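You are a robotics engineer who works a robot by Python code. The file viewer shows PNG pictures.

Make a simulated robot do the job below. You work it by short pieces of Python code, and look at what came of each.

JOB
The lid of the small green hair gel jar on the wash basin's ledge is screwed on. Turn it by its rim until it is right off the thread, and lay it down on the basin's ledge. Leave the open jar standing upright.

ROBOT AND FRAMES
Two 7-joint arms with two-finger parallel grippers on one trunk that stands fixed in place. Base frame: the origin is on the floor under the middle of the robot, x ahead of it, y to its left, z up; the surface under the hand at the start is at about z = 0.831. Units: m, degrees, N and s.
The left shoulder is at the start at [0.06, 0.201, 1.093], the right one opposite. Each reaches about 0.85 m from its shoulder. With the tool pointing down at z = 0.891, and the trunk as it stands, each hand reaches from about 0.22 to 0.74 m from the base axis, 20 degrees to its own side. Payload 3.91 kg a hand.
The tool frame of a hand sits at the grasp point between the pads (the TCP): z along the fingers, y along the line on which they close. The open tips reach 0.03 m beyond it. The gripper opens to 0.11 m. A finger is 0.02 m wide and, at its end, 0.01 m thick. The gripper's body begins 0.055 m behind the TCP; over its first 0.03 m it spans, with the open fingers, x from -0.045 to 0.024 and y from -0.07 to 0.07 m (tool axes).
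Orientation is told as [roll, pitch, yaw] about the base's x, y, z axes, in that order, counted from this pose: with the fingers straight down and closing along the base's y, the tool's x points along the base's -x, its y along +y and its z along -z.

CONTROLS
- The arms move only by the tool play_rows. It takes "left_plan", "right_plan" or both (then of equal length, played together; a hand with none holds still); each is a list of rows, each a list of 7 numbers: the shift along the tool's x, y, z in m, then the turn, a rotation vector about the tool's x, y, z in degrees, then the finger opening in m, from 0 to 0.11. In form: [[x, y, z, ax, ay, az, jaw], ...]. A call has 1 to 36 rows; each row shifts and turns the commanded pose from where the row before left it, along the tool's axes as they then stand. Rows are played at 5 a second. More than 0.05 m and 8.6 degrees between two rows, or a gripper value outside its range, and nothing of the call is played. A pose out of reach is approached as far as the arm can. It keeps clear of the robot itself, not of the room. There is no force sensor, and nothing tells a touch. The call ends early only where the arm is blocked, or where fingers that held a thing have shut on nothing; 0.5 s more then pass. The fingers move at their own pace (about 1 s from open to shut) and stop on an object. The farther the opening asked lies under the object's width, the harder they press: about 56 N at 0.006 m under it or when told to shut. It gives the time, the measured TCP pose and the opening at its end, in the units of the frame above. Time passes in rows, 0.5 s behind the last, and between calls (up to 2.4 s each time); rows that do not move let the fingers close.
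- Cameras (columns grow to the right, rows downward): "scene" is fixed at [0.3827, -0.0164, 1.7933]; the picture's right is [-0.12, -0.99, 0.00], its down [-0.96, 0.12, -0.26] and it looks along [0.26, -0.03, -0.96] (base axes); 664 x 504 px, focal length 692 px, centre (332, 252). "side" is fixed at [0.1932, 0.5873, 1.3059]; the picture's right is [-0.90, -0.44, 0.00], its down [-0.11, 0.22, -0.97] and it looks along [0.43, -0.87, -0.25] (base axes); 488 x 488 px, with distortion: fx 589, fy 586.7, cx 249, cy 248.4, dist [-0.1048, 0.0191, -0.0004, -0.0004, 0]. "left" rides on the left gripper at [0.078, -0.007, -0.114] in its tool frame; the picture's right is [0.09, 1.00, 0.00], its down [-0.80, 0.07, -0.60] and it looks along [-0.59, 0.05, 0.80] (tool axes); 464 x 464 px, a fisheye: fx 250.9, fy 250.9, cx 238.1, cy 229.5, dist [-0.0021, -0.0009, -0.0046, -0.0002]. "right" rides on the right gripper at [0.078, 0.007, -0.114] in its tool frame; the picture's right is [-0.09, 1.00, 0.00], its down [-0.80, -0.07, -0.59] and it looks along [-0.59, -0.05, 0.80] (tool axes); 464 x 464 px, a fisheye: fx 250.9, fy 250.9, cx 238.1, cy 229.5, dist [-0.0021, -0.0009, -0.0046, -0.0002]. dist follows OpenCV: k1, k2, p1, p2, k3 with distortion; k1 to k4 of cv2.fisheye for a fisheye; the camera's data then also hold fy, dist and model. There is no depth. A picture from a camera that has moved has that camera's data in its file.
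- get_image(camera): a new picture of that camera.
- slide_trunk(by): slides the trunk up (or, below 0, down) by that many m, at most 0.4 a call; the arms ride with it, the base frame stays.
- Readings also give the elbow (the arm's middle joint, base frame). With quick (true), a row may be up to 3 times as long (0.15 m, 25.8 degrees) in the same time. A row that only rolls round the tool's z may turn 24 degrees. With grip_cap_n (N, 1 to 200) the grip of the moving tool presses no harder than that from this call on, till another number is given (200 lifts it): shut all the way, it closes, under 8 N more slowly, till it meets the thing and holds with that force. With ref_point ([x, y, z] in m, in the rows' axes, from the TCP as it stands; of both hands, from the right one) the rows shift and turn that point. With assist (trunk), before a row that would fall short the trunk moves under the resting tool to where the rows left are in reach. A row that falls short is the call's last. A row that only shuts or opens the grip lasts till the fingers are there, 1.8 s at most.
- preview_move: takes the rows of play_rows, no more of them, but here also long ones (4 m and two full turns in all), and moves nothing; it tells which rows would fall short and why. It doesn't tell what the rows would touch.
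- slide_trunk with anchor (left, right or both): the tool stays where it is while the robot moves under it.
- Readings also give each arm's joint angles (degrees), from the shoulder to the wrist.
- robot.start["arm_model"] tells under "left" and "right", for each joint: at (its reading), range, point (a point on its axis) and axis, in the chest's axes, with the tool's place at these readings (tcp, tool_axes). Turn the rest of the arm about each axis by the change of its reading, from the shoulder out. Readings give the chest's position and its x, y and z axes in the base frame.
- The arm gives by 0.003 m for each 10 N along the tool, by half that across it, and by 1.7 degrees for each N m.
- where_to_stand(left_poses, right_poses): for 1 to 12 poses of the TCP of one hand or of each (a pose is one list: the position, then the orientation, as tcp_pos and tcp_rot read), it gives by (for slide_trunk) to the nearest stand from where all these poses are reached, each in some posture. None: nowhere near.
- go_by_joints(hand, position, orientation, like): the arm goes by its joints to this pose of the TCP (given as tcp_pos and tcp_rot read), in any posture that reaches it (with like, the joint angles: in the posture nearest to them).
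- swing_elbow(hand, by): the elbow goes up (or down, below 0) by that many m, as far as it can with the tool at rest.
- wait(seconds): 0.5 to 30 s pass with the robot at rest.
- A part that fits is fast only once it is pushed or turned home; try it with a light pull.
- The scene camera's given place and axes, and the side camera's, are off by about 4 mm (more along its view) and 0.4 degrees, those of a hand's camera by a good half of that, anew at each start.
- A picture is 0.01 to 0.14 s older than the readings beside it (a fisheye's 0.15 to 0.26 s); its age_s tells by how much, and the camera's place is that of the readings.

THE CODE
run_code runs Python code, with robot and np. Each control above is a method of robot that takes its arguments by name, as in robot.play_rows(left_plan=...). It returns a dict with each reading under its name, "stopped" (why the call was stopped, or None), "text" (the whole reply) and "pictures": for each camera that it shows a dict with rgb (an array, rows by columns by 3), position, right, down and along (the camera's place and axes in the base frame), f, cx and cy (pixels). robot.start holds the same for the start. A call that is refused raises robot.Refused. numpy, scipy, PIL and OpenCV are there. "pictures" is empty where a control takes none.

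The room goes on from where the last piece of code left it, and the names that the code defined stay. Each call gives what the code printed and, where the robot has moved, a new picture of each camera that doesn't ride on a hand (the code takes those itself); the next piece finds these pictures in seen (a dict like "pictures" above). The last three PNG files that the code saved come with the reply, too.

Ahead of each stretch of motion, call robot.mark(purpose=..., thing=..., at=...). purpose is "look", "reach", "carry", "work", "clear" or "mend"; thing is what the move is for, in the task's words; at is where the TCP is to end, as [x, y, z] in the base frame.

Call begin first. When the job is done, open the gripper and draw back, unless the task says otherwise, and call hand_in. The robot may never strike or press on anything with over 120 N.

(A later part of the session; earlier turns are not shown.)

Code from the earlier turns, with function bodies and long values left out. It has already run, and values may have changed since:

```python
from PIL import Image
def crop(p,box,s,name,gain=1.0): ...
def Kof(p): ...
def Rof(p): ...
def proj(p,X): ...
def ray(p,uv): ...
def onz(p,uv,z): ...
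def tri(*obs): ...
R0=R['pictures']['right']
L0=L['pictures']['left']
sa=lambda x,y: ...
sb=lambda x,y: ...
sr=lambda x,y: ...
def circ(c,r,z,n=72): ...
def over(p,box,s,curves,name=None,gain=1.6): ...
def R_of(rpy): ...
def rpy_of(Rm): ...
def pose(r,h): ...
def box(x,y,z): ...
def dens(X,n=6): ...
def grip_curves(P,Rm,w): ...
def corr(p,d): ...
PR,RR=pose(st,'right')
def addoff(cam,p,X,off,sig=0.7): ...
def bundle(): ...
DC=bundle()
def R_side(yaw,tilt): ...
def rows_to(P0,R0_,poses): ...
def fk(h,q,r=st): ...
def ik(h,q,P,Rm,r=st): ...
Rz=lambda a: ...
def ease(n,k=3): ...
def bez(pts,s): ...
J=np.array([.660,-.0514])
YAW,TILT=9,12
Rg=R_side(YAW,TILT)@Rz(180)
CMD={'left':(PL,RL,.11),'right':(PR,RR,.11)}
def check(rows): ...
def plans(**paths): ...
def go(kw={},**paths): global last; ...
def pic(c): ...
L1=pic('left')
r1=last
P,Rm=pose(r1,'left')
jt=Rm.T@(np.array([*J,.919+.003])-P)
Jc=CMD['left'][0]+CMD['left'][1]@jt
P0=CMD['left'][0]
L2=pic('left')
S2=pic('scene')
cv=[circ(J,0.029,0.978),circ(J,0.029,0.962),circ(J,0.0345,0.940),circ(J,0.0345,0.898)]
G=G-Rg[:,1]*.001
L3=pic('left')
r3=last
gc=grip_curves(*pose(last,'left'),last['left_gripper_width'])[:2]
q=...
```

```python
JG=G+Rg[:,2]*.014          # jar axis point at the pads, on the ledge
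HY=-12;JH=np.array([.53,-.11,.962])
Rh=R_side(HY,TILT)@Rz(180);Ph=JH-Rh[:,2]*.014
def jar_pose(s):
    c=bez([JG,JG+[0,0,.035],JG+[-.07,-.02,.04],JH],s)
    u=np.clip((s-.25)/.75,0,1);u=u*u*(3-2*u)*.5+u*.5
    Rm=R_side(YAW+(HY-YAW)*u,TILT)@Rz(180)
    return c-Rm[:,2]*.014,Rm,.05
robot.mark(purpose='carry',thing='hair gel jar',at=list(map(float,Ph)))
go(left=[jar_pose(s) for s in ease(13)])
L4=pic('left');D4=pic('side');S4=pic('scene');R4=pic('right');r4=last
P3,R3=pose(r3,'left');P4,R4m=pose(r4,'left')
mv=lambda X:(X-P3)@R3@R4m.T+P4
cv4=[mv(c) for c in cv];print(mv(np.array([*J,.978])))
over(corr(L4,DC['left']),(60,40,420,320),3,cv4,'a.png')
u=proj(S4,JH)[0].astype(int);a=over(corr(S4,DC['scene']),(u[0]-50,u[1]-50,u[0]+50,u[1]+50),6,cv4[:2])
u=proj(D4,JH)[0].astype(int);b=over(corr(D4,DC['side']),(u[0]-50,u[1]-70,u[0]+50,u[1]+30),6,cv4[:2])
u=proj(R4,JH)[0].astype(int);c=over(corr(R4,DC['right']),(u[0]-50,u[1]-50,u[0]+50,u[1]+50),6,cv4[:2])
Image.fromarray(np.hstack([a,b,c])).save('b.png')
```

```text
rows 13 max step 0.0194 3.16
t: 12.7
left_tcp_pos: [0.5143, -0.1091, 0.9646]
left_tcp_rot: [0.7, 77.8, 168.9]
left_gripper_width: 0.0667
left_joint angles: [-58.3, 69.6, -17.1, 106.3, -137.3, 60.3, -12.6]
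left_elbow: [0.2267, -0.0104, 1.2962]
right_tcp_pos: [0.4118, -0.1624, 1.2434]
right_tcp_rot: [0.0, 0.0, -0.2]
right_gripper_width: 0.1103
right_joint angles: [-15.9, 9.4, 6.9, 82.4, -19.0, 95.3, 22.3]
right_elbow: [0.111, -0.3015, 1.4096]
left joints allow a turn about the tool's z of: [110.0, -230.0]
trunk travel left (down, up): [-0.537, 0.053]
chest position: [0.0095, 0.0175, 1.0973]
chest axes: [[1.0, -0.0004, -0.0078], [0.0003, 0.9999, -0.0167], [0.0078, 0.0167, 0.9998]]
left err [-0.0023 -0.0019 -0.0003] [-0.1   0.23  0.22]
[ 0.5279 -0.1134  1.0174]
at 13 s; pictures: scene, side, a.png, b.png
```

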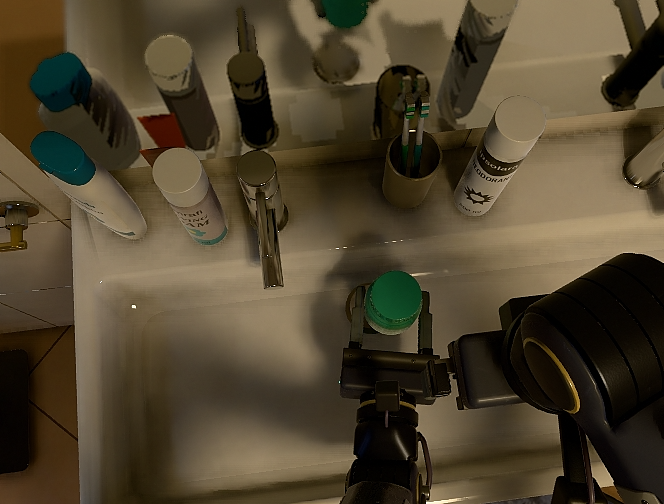

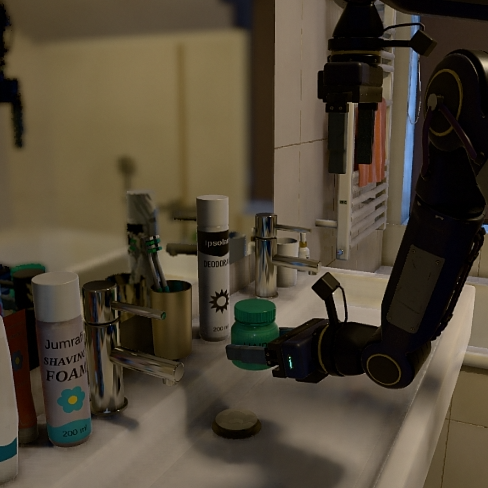

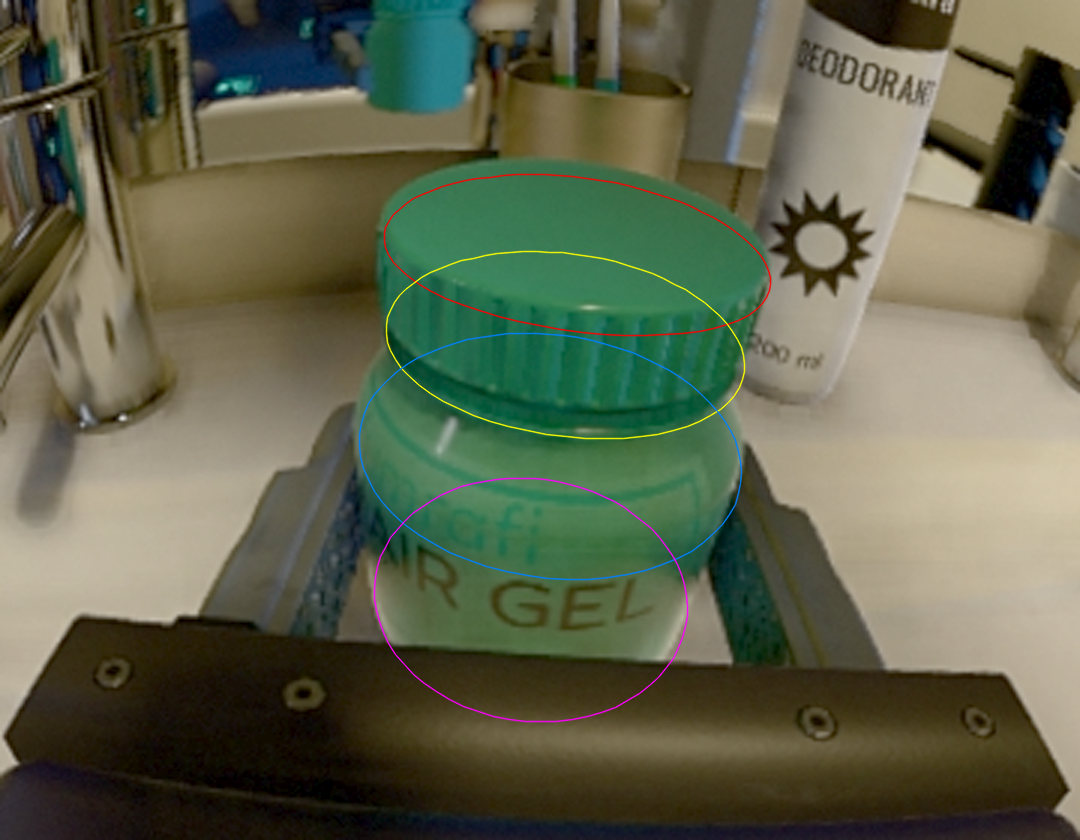

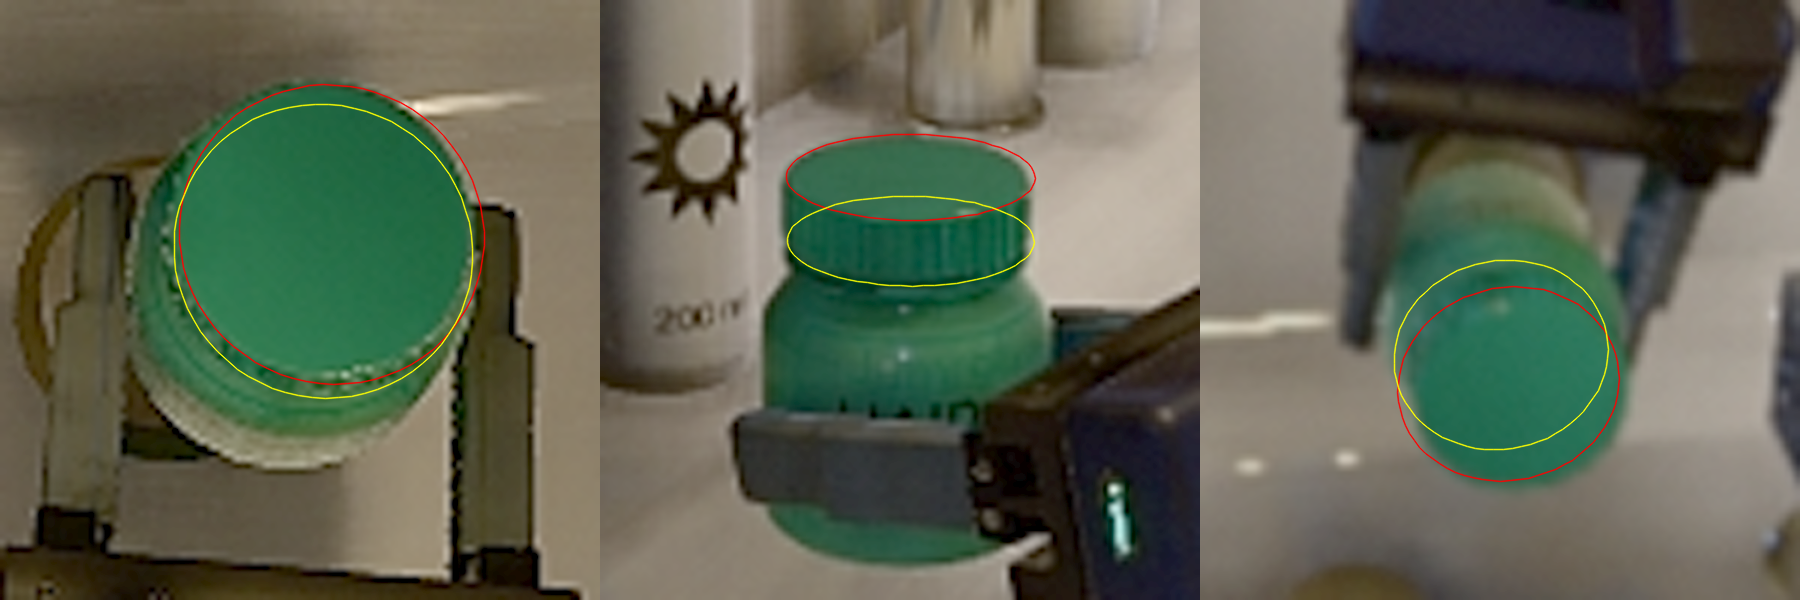

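```python
Pn,Rn=pose(last,'right')
CMD['right']=(Pn,R_of([0,0,-.2]),.11)
LID=np.array([.529,-.1117,1.0175]);Y0=-135
T=LID+[0,0,.048]
robot.mark(purpose='reach',thing='lid of the hair gel jar',at=list(map(float,LID+[0,0,.018])))
go(right=[(bez([Pn,Pn+[.07,.03,-.02],T+[0,0,.09],T],s),R_of([0,0,-.2+(Y0+.2)*s]),.11 if s<.3 else .076) for s in ease(19)])
L5=pic('left');D5=pic('side');S5=pic('scene');R5=pic('right');r5=last
lc=[circ(LID,.029,LID[2]),circ(LID,.029,LID[2]-.015)]
gc=grip_curves(*pose(last,'right'),last['right_gripper_width'])[:2]
over(corr(R5,DC['right']),(100,100,380,290),4,lc+gc,'a.png',2)
over(corr(L5,DC['left']),(80,0,420,240),3,lc+gc,'b.png',2)
over(corr(D5,DC['side']),(190,230,330,380),6,lc+gc,'c.png',2)
```

```text
rows 19 max step 0.0152 7.93
t: 17.6
left_tcp_pos: [0.5146, -0.1088, 0.9644]
left_tcp_rot: [0.6, 77.8, 168.8]
left_gripper_width: 0.0667
left_joint angles: [-58.3, 69.6, -17.1, 106.3, -137.2, 60.3, -12.7]
left_elbow: [0.2267, -0.0104, 1.2962]
right_tcp_pos: [0.5268, -0.1126, 1.0662]
right_tcp_rot: [0.1, -0.2, -134.8]
right_gripper_width: 0.0757
right_joint angles: [-27.0, 36.0, -18.4, 81.1, -8.9, 68.1, 150.0]
right_elbow: [0.2354, -0.2127, 1.3806]
right joints allow a turn about the tool's z of: [40.0, -350.0]
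trunk travel left (down, up): [-0.537, 0.053]
chest position: [0.0099, 0.0177, 1.0973]
chest axes: [[1.0, -0.0005, -0.0082], [0.0003, 0.9999, -0.0169], [0.0082, 0.0169, 0.9998]]
right err [-0.0022 -0.0009  0.0007] [-0.21  0.07  0.2 ]
at 18 s; pictures: scene, side, a.png, b.png, c.png
```

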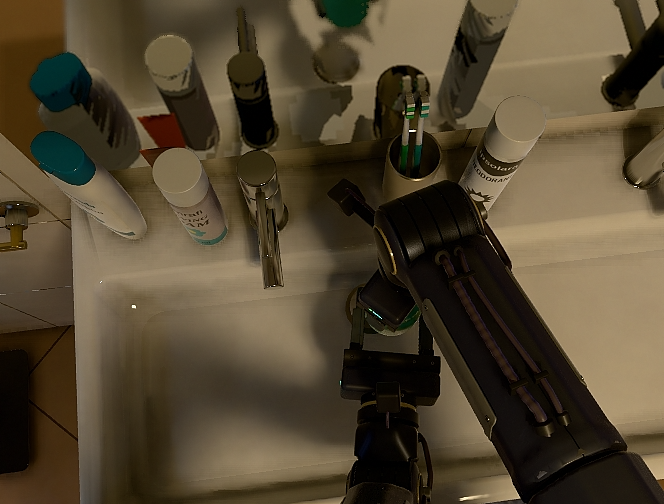

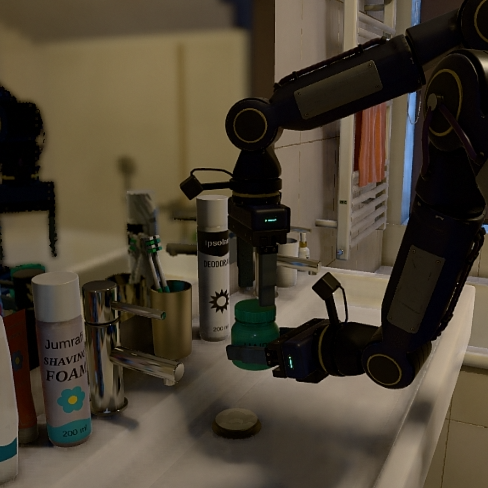

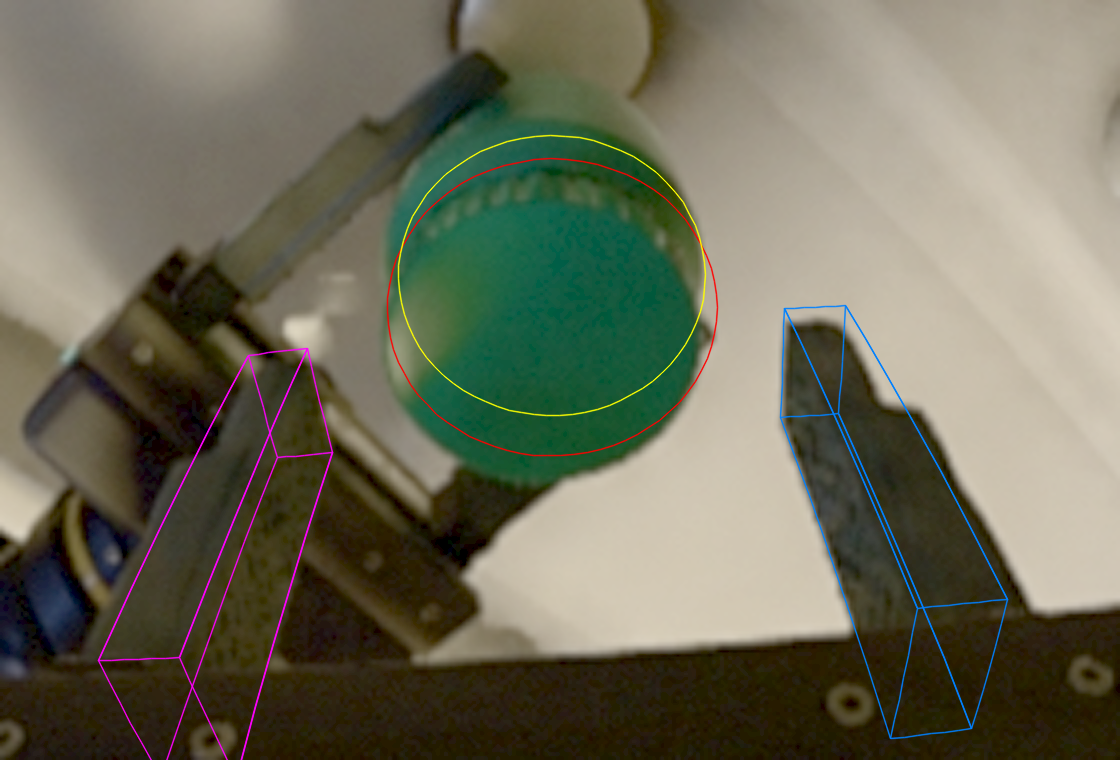

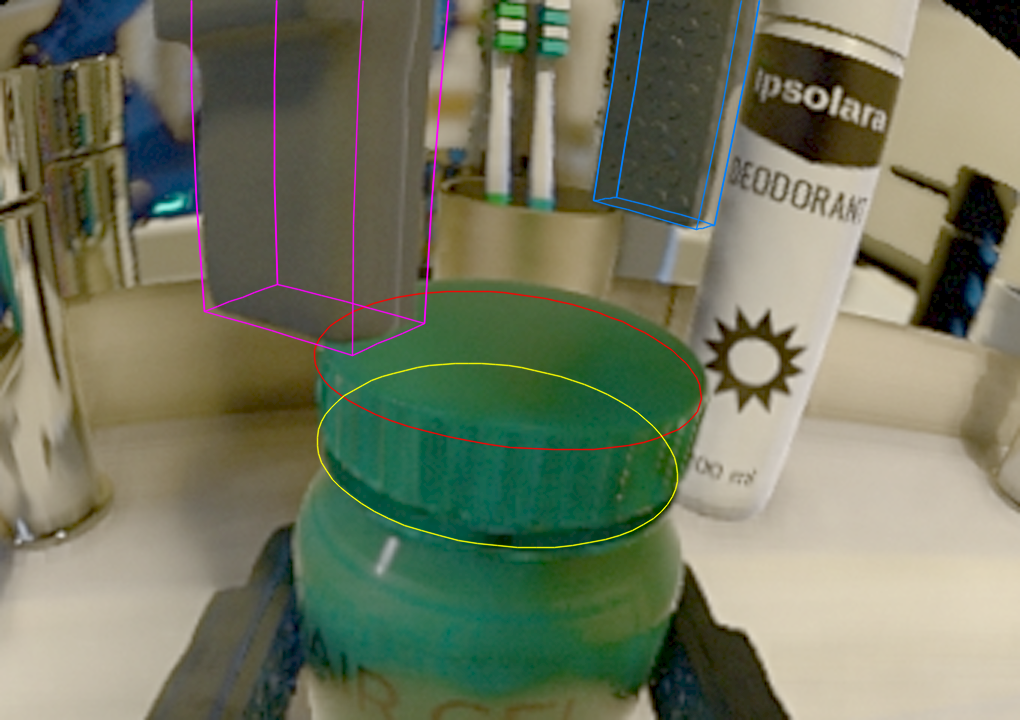

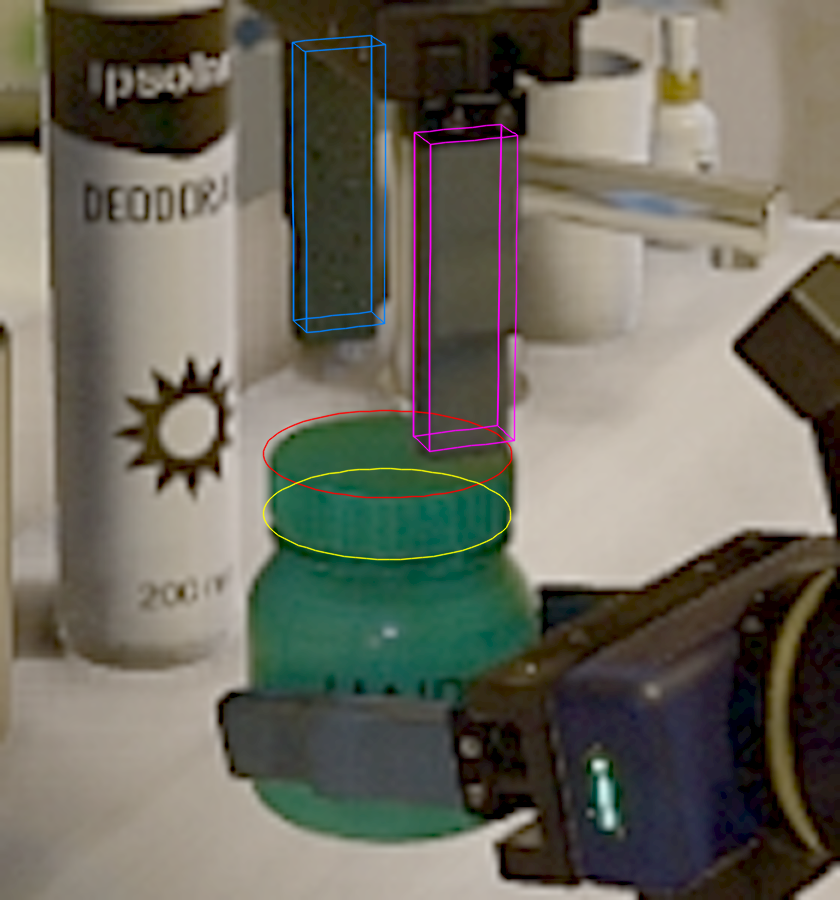

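```python
def mount(h):
    sg=1 if h=='right' else -1;t=np.radians(36.5);Z=Rz(5*sg)
    return Z@np.array([.0783,0,-.114]),np.array([Z@[0,1,0],Z@[-np.cos(t),0,-np.sin(t)],Z@[-np.sin(t),0,np.cos(t)]])
def tool_from(p,h):
    m,M=mount(h);Rm=Rof(p).T@M;return np.array(p['position'])-Rm@m,Rm
def in_tool(p,h):
    q=dict(p);m,M=mount(h);q['position']=m;q['right'],q['down'],q['along']=M;return q
for p,h in((R0,'right'),(R4,'right'),(R5,'right'),(L0,'left'),(L1,'left'),(L2,'left'),(L3,'left'),(L4,'left'),(L5,'left')):
    P,Rm=tool_from(p,h);print(h,P,rpy_of(Rm).round(2))
def avgpic(c,n=4):
    ps=[pic(c) for i in range(n)];q=dict(ps[-1]);q['rgb']=np.mean([p['rgb'] for p in ps],0).round().astype(np.uint8);return q
R5=avgpic('right');L5=avgpic('left');D5=avgpic('side')
P5,R5m=tool_from(R5,'right');print(P5,rpy_of(R5m))
gc=grip_curves(P5,R5m,.076)[:2]
LID=np.array([.5285,-.112,1.0185])
lc=[circ(LID,.0287,LID[2]),circ(LID,.0287,LID[2]-.015)]
over(R5,(100,100,380,290),4,lc+gc,'a.png',2)
over(corr(L5,DC['left']),(80,0,420,240),3,lc+gc,'b.png',2)
over(corr(D5,DC['side']),(215,260,305,350),10,lc+gc,'c.png',2)
```

```text
right [ 0.4114 -0.163   1.2425] [-0.05  0.1  -0.21]
right [ 0.41   -0.1618  1.2421] [-0.04  0.07 -0.35]
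right [ 0.5265 -0.1126  1.0649] [   0.13   -0.16 -134.95]
left [0.4084 0.1809 1.2121] [-0.03 -0.14 -0.06]
left [ 0.5385 -0.0733  0.9448] [   1.65   77.98 -169.49]
left [ 0.6456 -0.0528  0.923 ] [   1.33   77.94 -169.75]
left [ 0.6467 -0.0515  0.924 ] [   1.8    77.88 -169.38]
left [ 0.5155 -0.1088  0.965 ] [  0.96  78.02 169.22]
left [ 0.5159 -0.1085  0.9647] [  0.86  78.   169.15]
[ 0.5265 -0.1126  1.0649] [   0.1344   -0.162  -134.9486]
at 18 s; pictures: a.png, b.png, c.png
```

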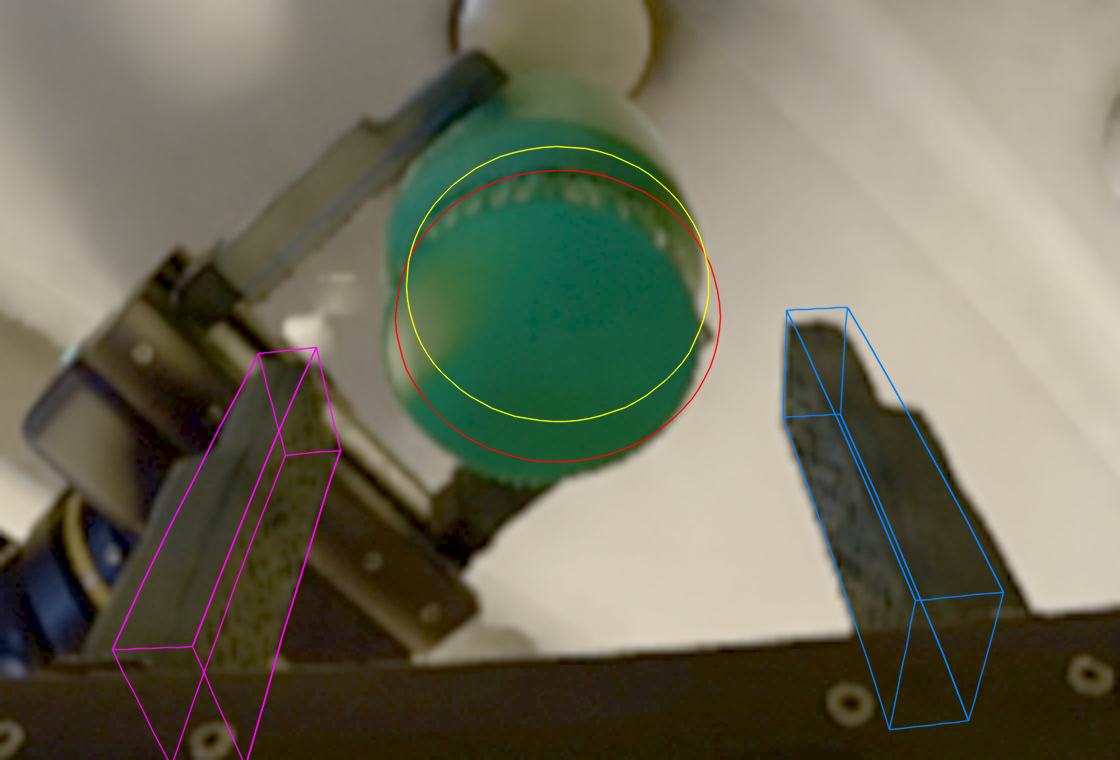

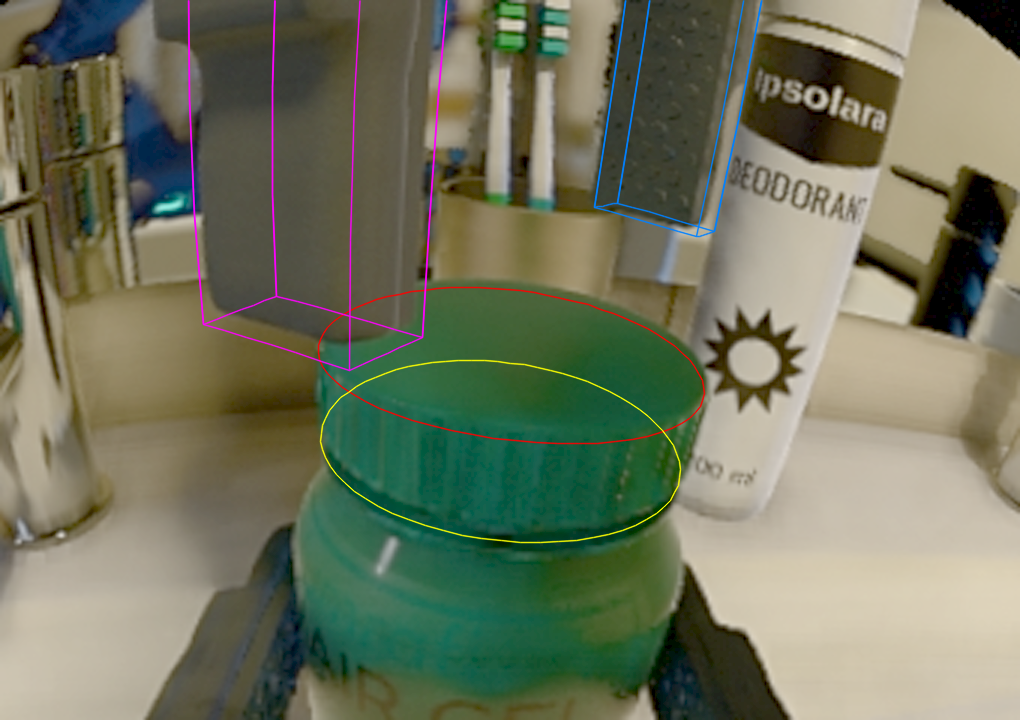

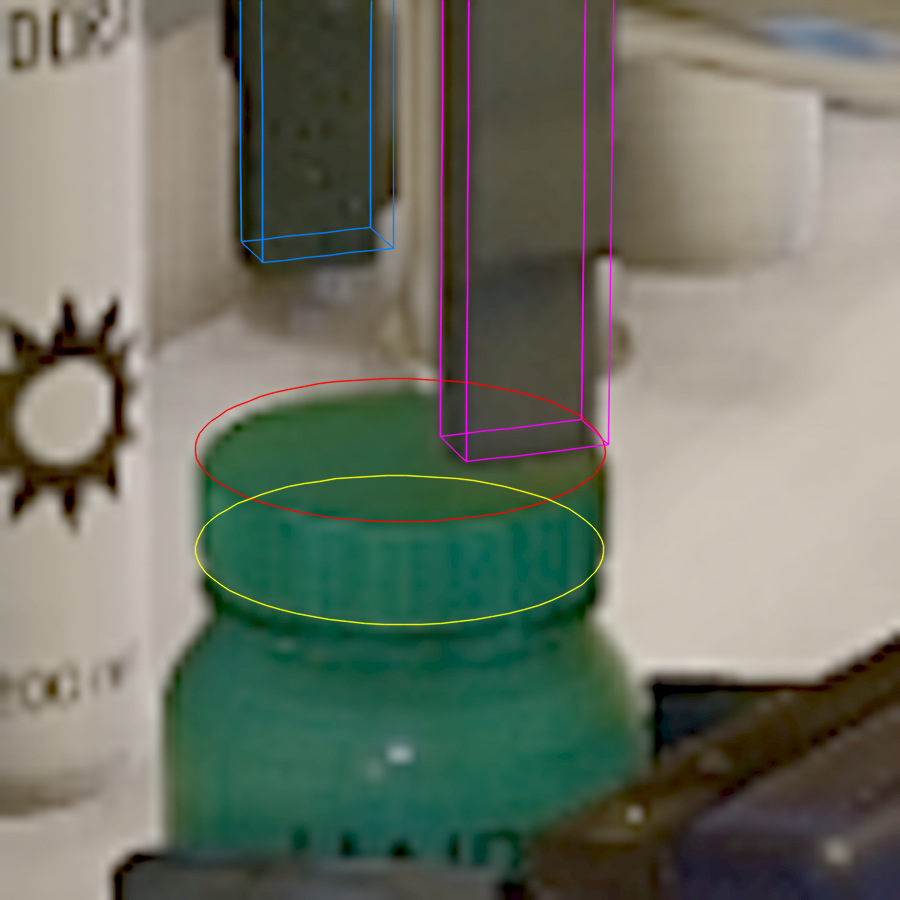

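```python
P0=CMD['right'][0];TG=P0+[.0008,.0003,-.0294];Y1=-150
robot.mark(purpose='reach',thing='lid of the hair gel jar',at=list(map(float,TG)))
go(right=[(P0+(TG-P0)*s,R_of([0,0,Y0+(Y1-Y0)*s]),.076) for s in ease(4,2)])
def views(w=None,lid=None):
    Rp=avgpic('right',2);Lp=avgpic('left',2);Dp=avgpic('side',2)
    P,Rm=tool_from(Rp,'right');print('right',P,rpy_of(Rm).round(2),'left',tool_from(Lp,'left')[0])
    cs=[]
    if lid is not None: cs+=[circ(lid,.0285,lid[2]),circ(lid,.0285,lid[2]-.015)]
    if w: cs+=grip_curves(P,Rm,w)[:2]
    over(Rp,(100,100,380,290),4,cs,'a.png',2)
    over(corr(Lp,DC['left']),(100,30,400,280),4,cs,'b.png',2)
    over(corr(Dp,DC['side']),(205,270,315,380),8,cs,'c.png',2)
    return Rp,Lp,Dp
V6=views(.076,np.array([.5273,-.1123,1.0183]))
```

```text
rows 4 max step 0.0098 5.0
t: 18.9
left_tcp_pos: [0.5146, -0.1087, 0.9645]
left_tcp_rot: [0.6, 77.8, 168.8]
left_gripper_width: 0.0667
left_joint angles: [-58.3, 69.6, -17.1, 106.3, -137.2, 60.3, -12.7]
left_elbow: [0.2267, -0.0104, 1.2962]
right_tcp_pos: [0.5288, -0.1125, 1.0347]
right_tcp_rot: [-0.1, -0.2, -149.9]
right_gripper_width: 0.0757
right_joint angles: [-28.0, 38.5, -21.9, 83.4, -6.0, 63.4, 162.8]
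right_elbow: [0.2464, -0.197, 1.3781]
right joints allow a turn about the tool's z of: [20.0, -360.0]
trunk travel left (down, up): [-0.537, 0.053]
chest position: [0.01, 0.0178, 1.0973]
chest axes: [[1.0, -0.0005, -0.0083], [0.0003, 0.9999, -0.017], [0.0083, 0.017, 0.9998]]
right err [-0.001  -0.0011 -0.0014] [-0.01  0.22  0.1 ]
right [ 0.5276 -0.1137  1.0348] [  -0.04   -0.07 -149.99] left [ 0.5158 -0.1084  0.9648]
at 19 s; pictures: scene, side, a.png, b.png, c.png
```

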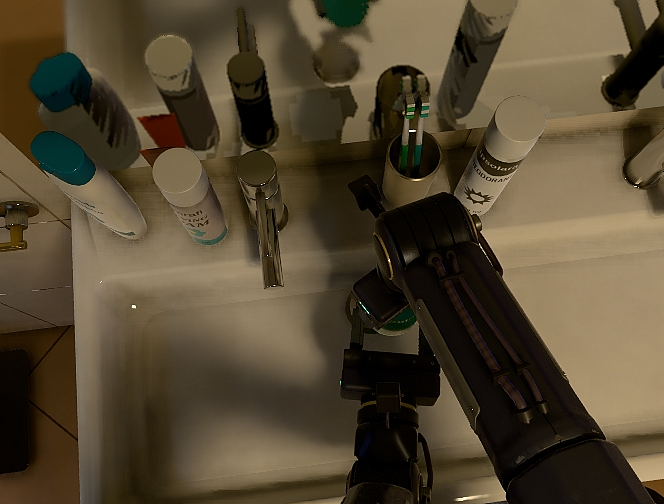

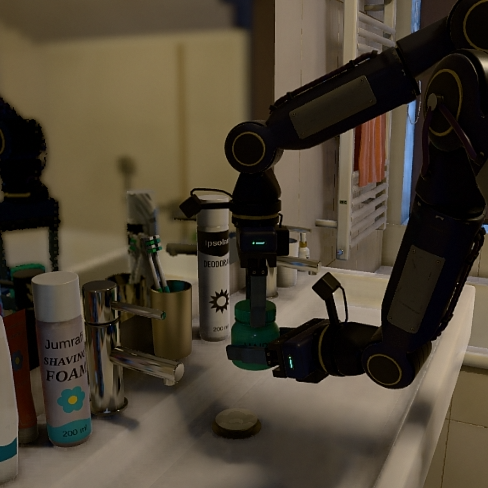

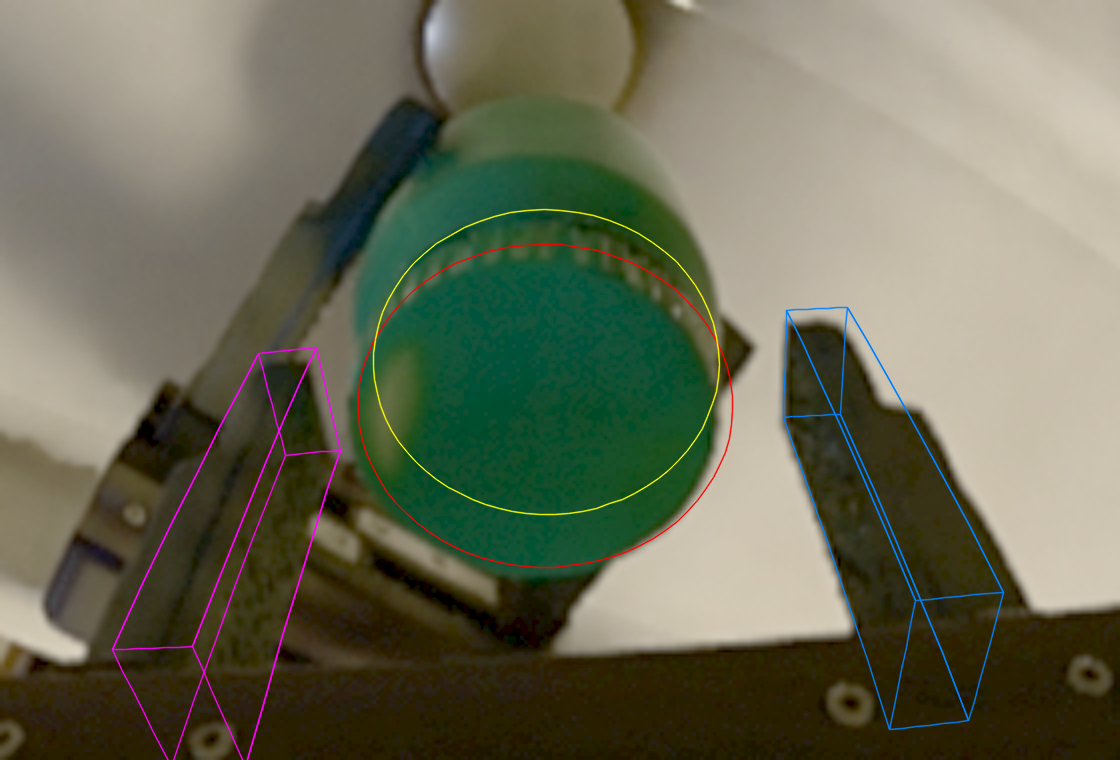

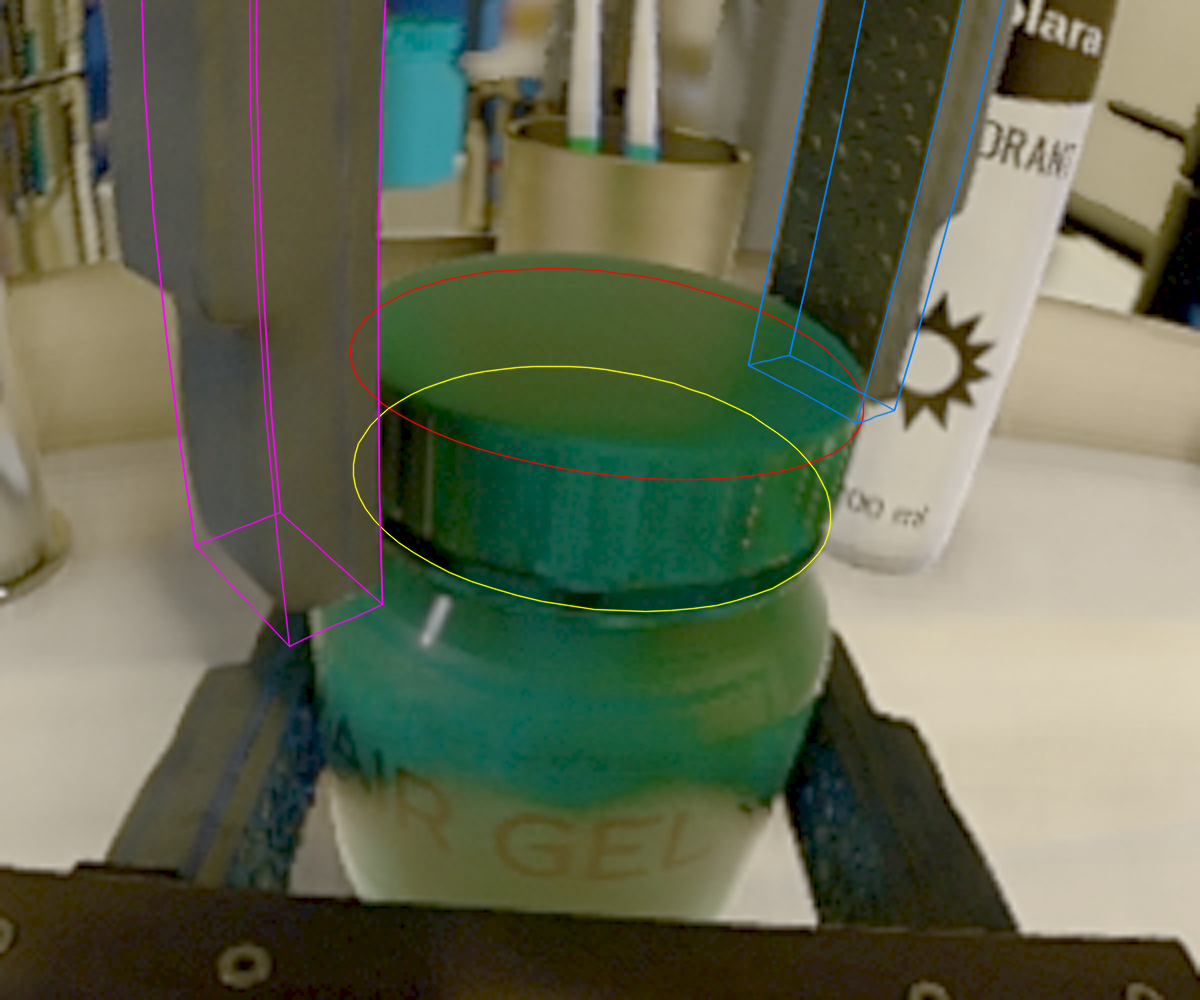

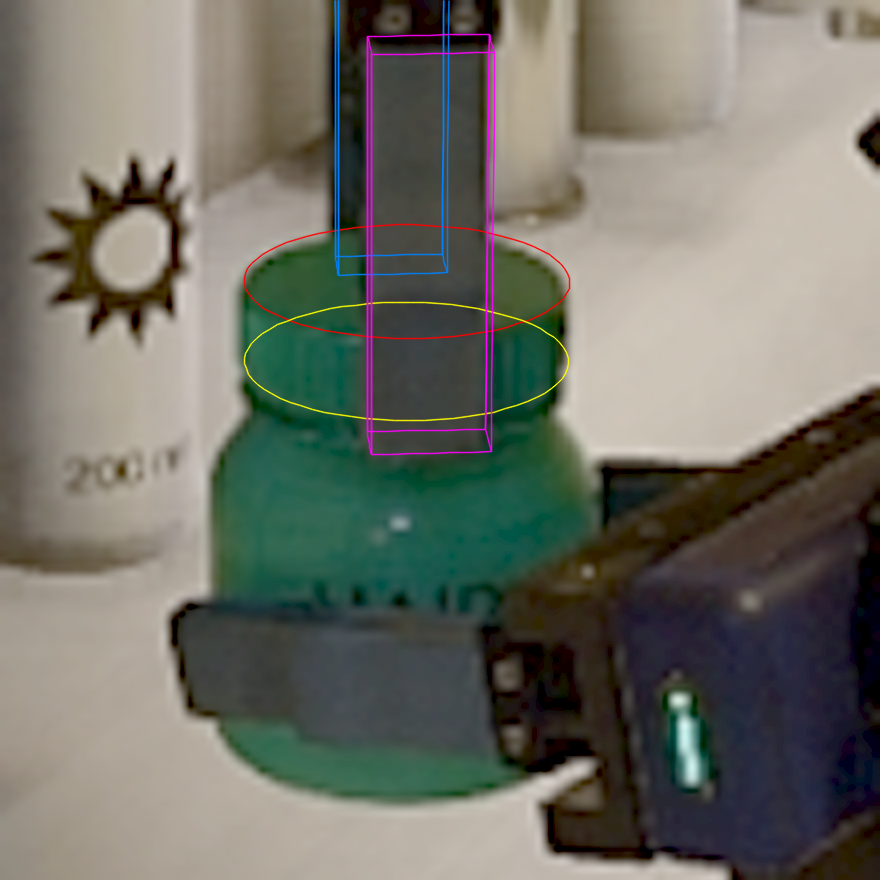

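```python
R1m=R_of([0,0,Y1]);TG=TG-R1m[:,1]*.0018
robot.mark(purpose='reach',thing='lid of the hair gel jar',at=list(map(float,TG)))
go(right=[(TG,R1m,.04)]*4)
V7=views()
```

```text
rows 4 max step 0.0018 0.0
t: 19.7
left_tcp_pos: [0.5148, -0.1089, 0.9645]
left_tcp_rot: [0.5, 77.9, 168.8]
left_gripper_width: 0.0667
left_joint angles: [-58.3, 69.6, -17.1, 106.2, -137.2, 60.3, -12.7]
left_elbow: [0.2267, -0.0104, 1.2962]
right_tcp_pos: [0.5267, -0.1113, 1.0341]
right_tcp_rot: [0.3, 0.1, -149.9]
right_gripper_width: 0.0563
right_joint angles: [-28.5, 38.4, -22.0, 84.1, -6.2, 62.6, 163.3]
right_elbow: [0.2432, -0.1961, 1.3744]
right joints allow a turn about the tool's z of: [20.0, -360.0]
trunk travel left (down, up): [-0.537, 0.053]
chest position: [0.01, 0.0178, 1.0973]
chest axes: [[1.0, -0.0005, -0.0083], [0.0003, 0.9999, -0.017], [0.0083, 0.017, 0.9998]]
right err [-0.0022 -0.0015 -0.002 ] [-0.21 -0.24  0.1 ]
right [ 0.5261 -0.1108  1.0338] [   0.14    0.18 -150.04] left [ 0.516  -0.1086  0.9648]
at 20 s; pictures: scene, side, a.png, b.png, c.png
```

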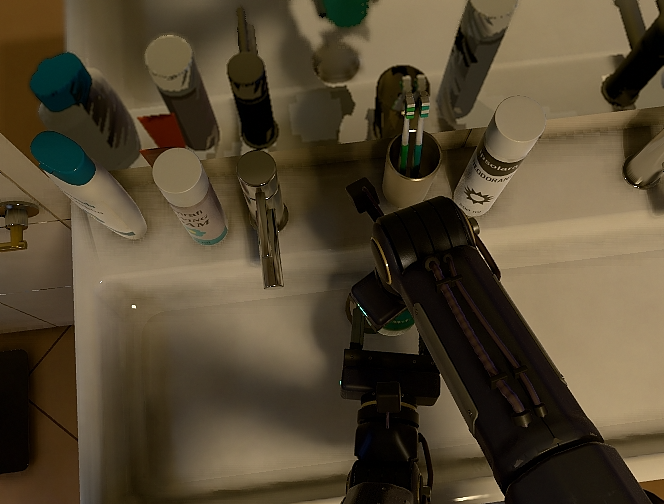

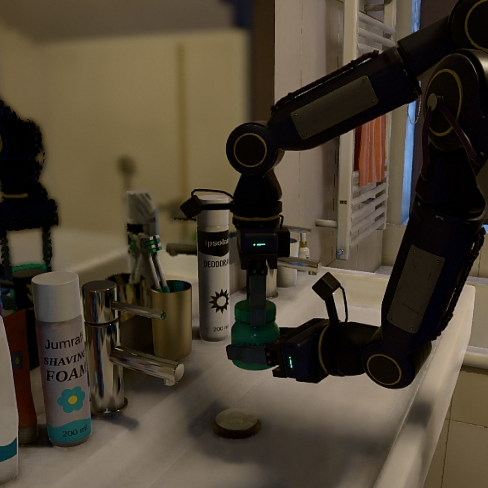

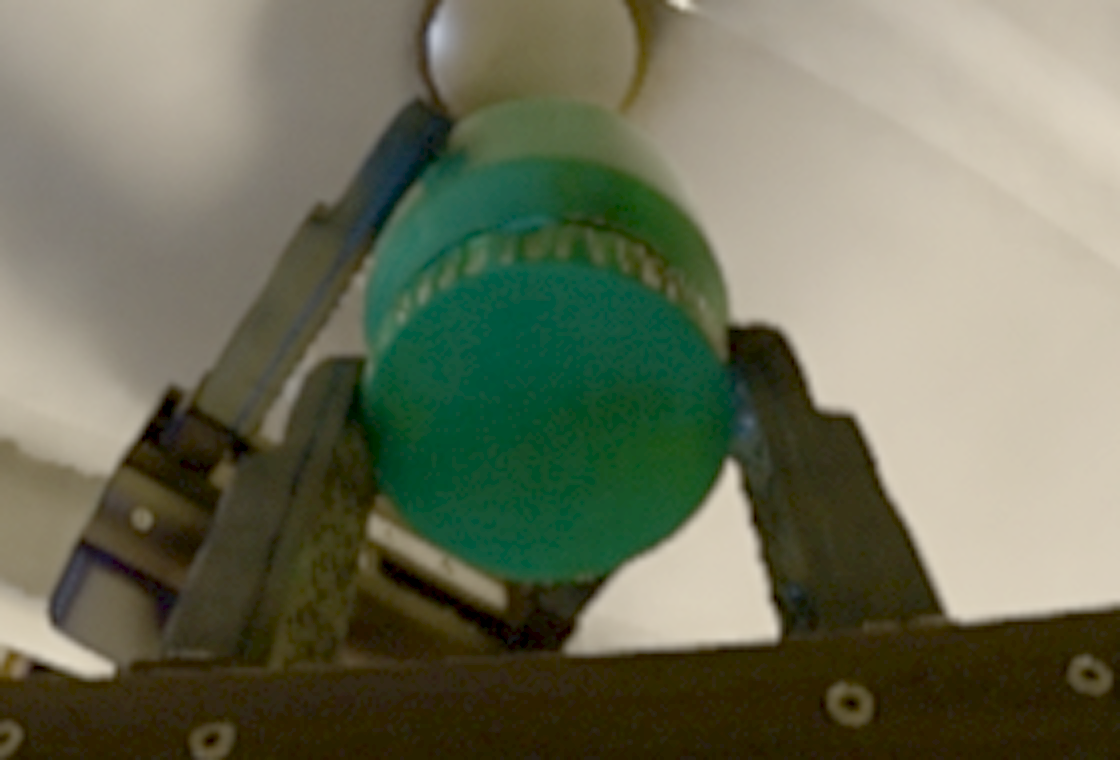

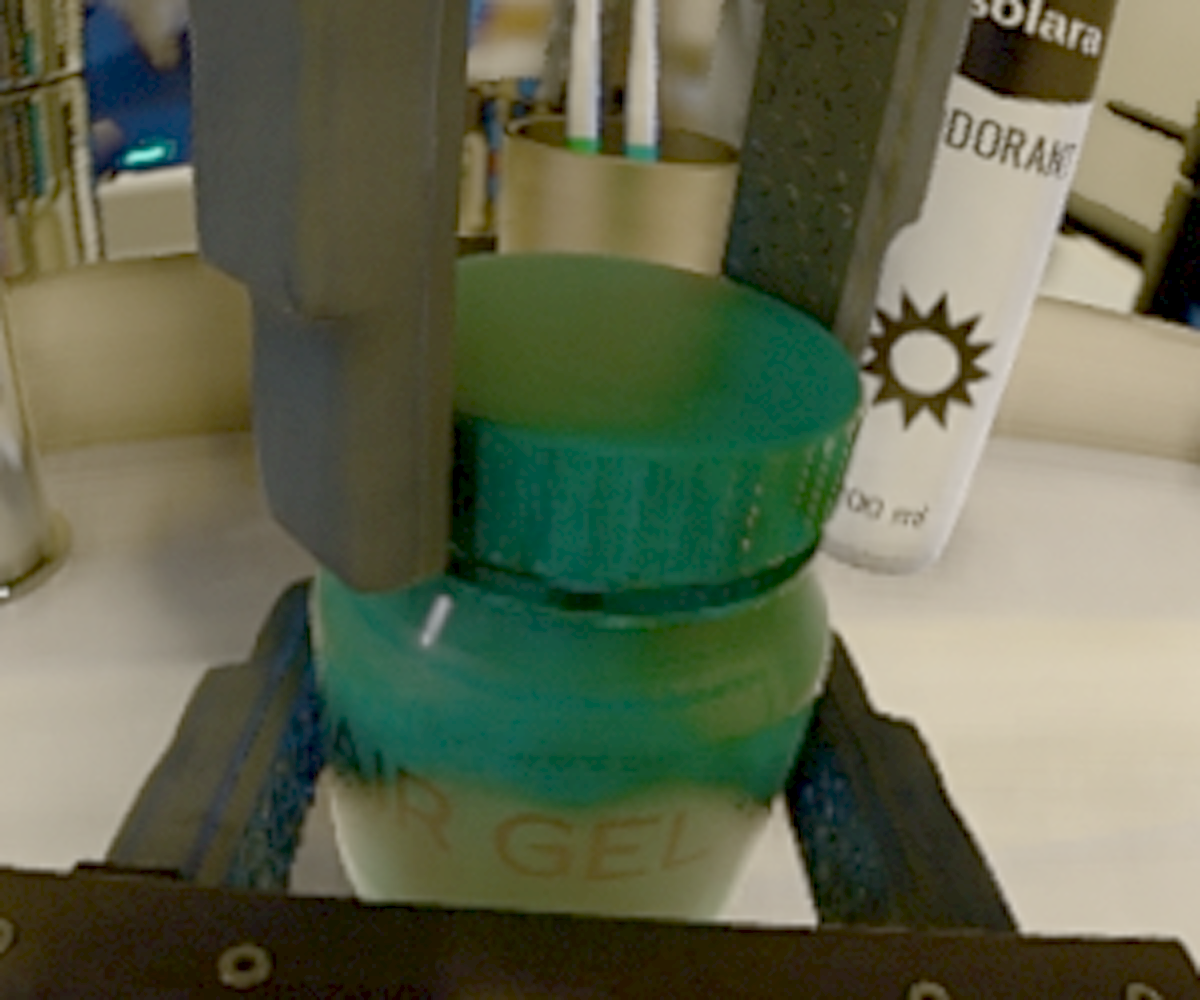

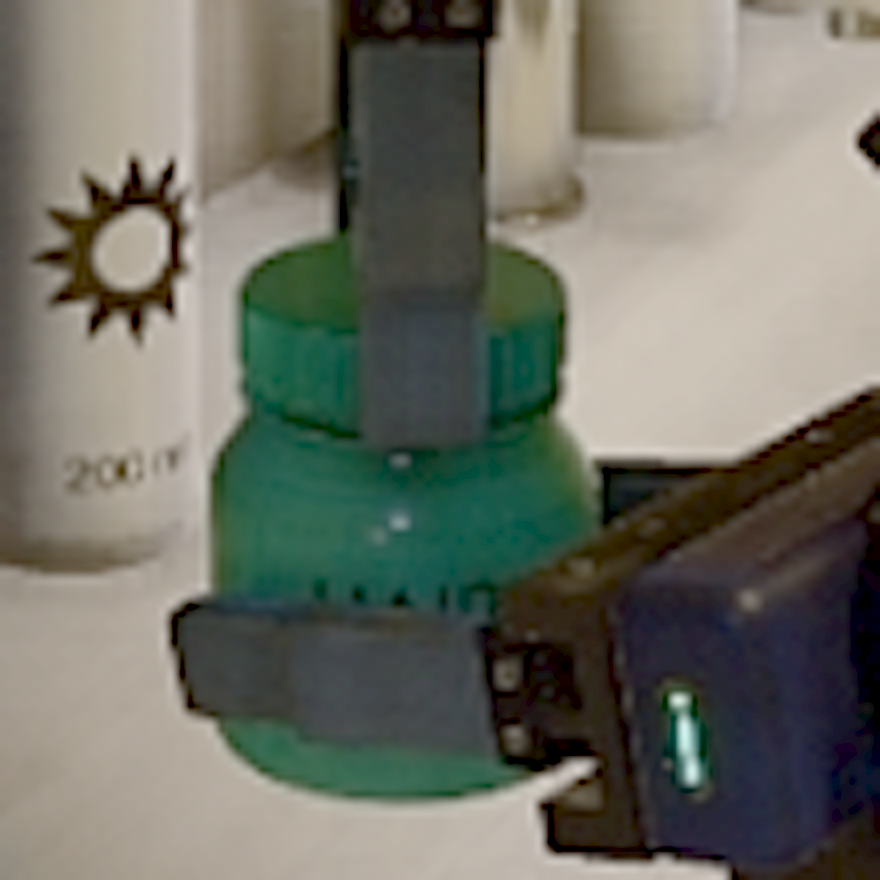

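```python
robot.mark(purpose='work',thing='lid of the hair gel jar',at=list(map(float,TG+[0,0,.003])))
angs=np.cumsum([3,5,7]+[8.4]*13)
go(right=[(TG+[0,0,.003*a/360],R_of([0,0,Y1+a]),.04) for a in angs]);A=angs[-1];print(A)
V8=views()
```

```text
rows 16 max step 0.0001 8.4
t: 23.3
left_tcp_pos: [0.5147, -0.1089, 0.9647]
left_tcp_rot: [1.5, 77.9, 169.5]
left_gripper_width: 0.0667
left_joint angles: [-58.1, 69.5, -17.0, 106.4, -137.7, 60.3, -12.3]
left_elbow: [0.2257, -0.01, 1.2979]
right_tcp_pos: [0.527, -0.1101, 1.0352]
right_tcp_rot: [0.3, -0.1, -26.0]
right_gripper_width: 0.0563
right_joint angles: [-9.5, 36.8, 7.0, 83.8, -24.9, 66.3, 52.5]
right_elbow: [0.259, -0.2632, 1.3597]
right joints allow a turn about the tool's z of: [140.0, -250.0]
trunk travel left (down, up): [-0.537, 0.053]
chest position: [0.01, 0.0176, 1.0976]
chest axes: [[1.0, -0.0004, -0.0083], [0.0003, 0.9999, -0.0168], [0.0083, 0.0168, 0.9998]]
right err [-0.0019 -0.0003 -0.0019] [ 0.23 -0.22 -0.2 ]
124.20000000000003
right [ 0.5263 -0.1105  1.036 ] [  0.24  -0.08 -25.96] left [ 0.5156 -0.109   0.9648]
at 23 s; pictures: scene, side, a.png, b.png, c.png
```

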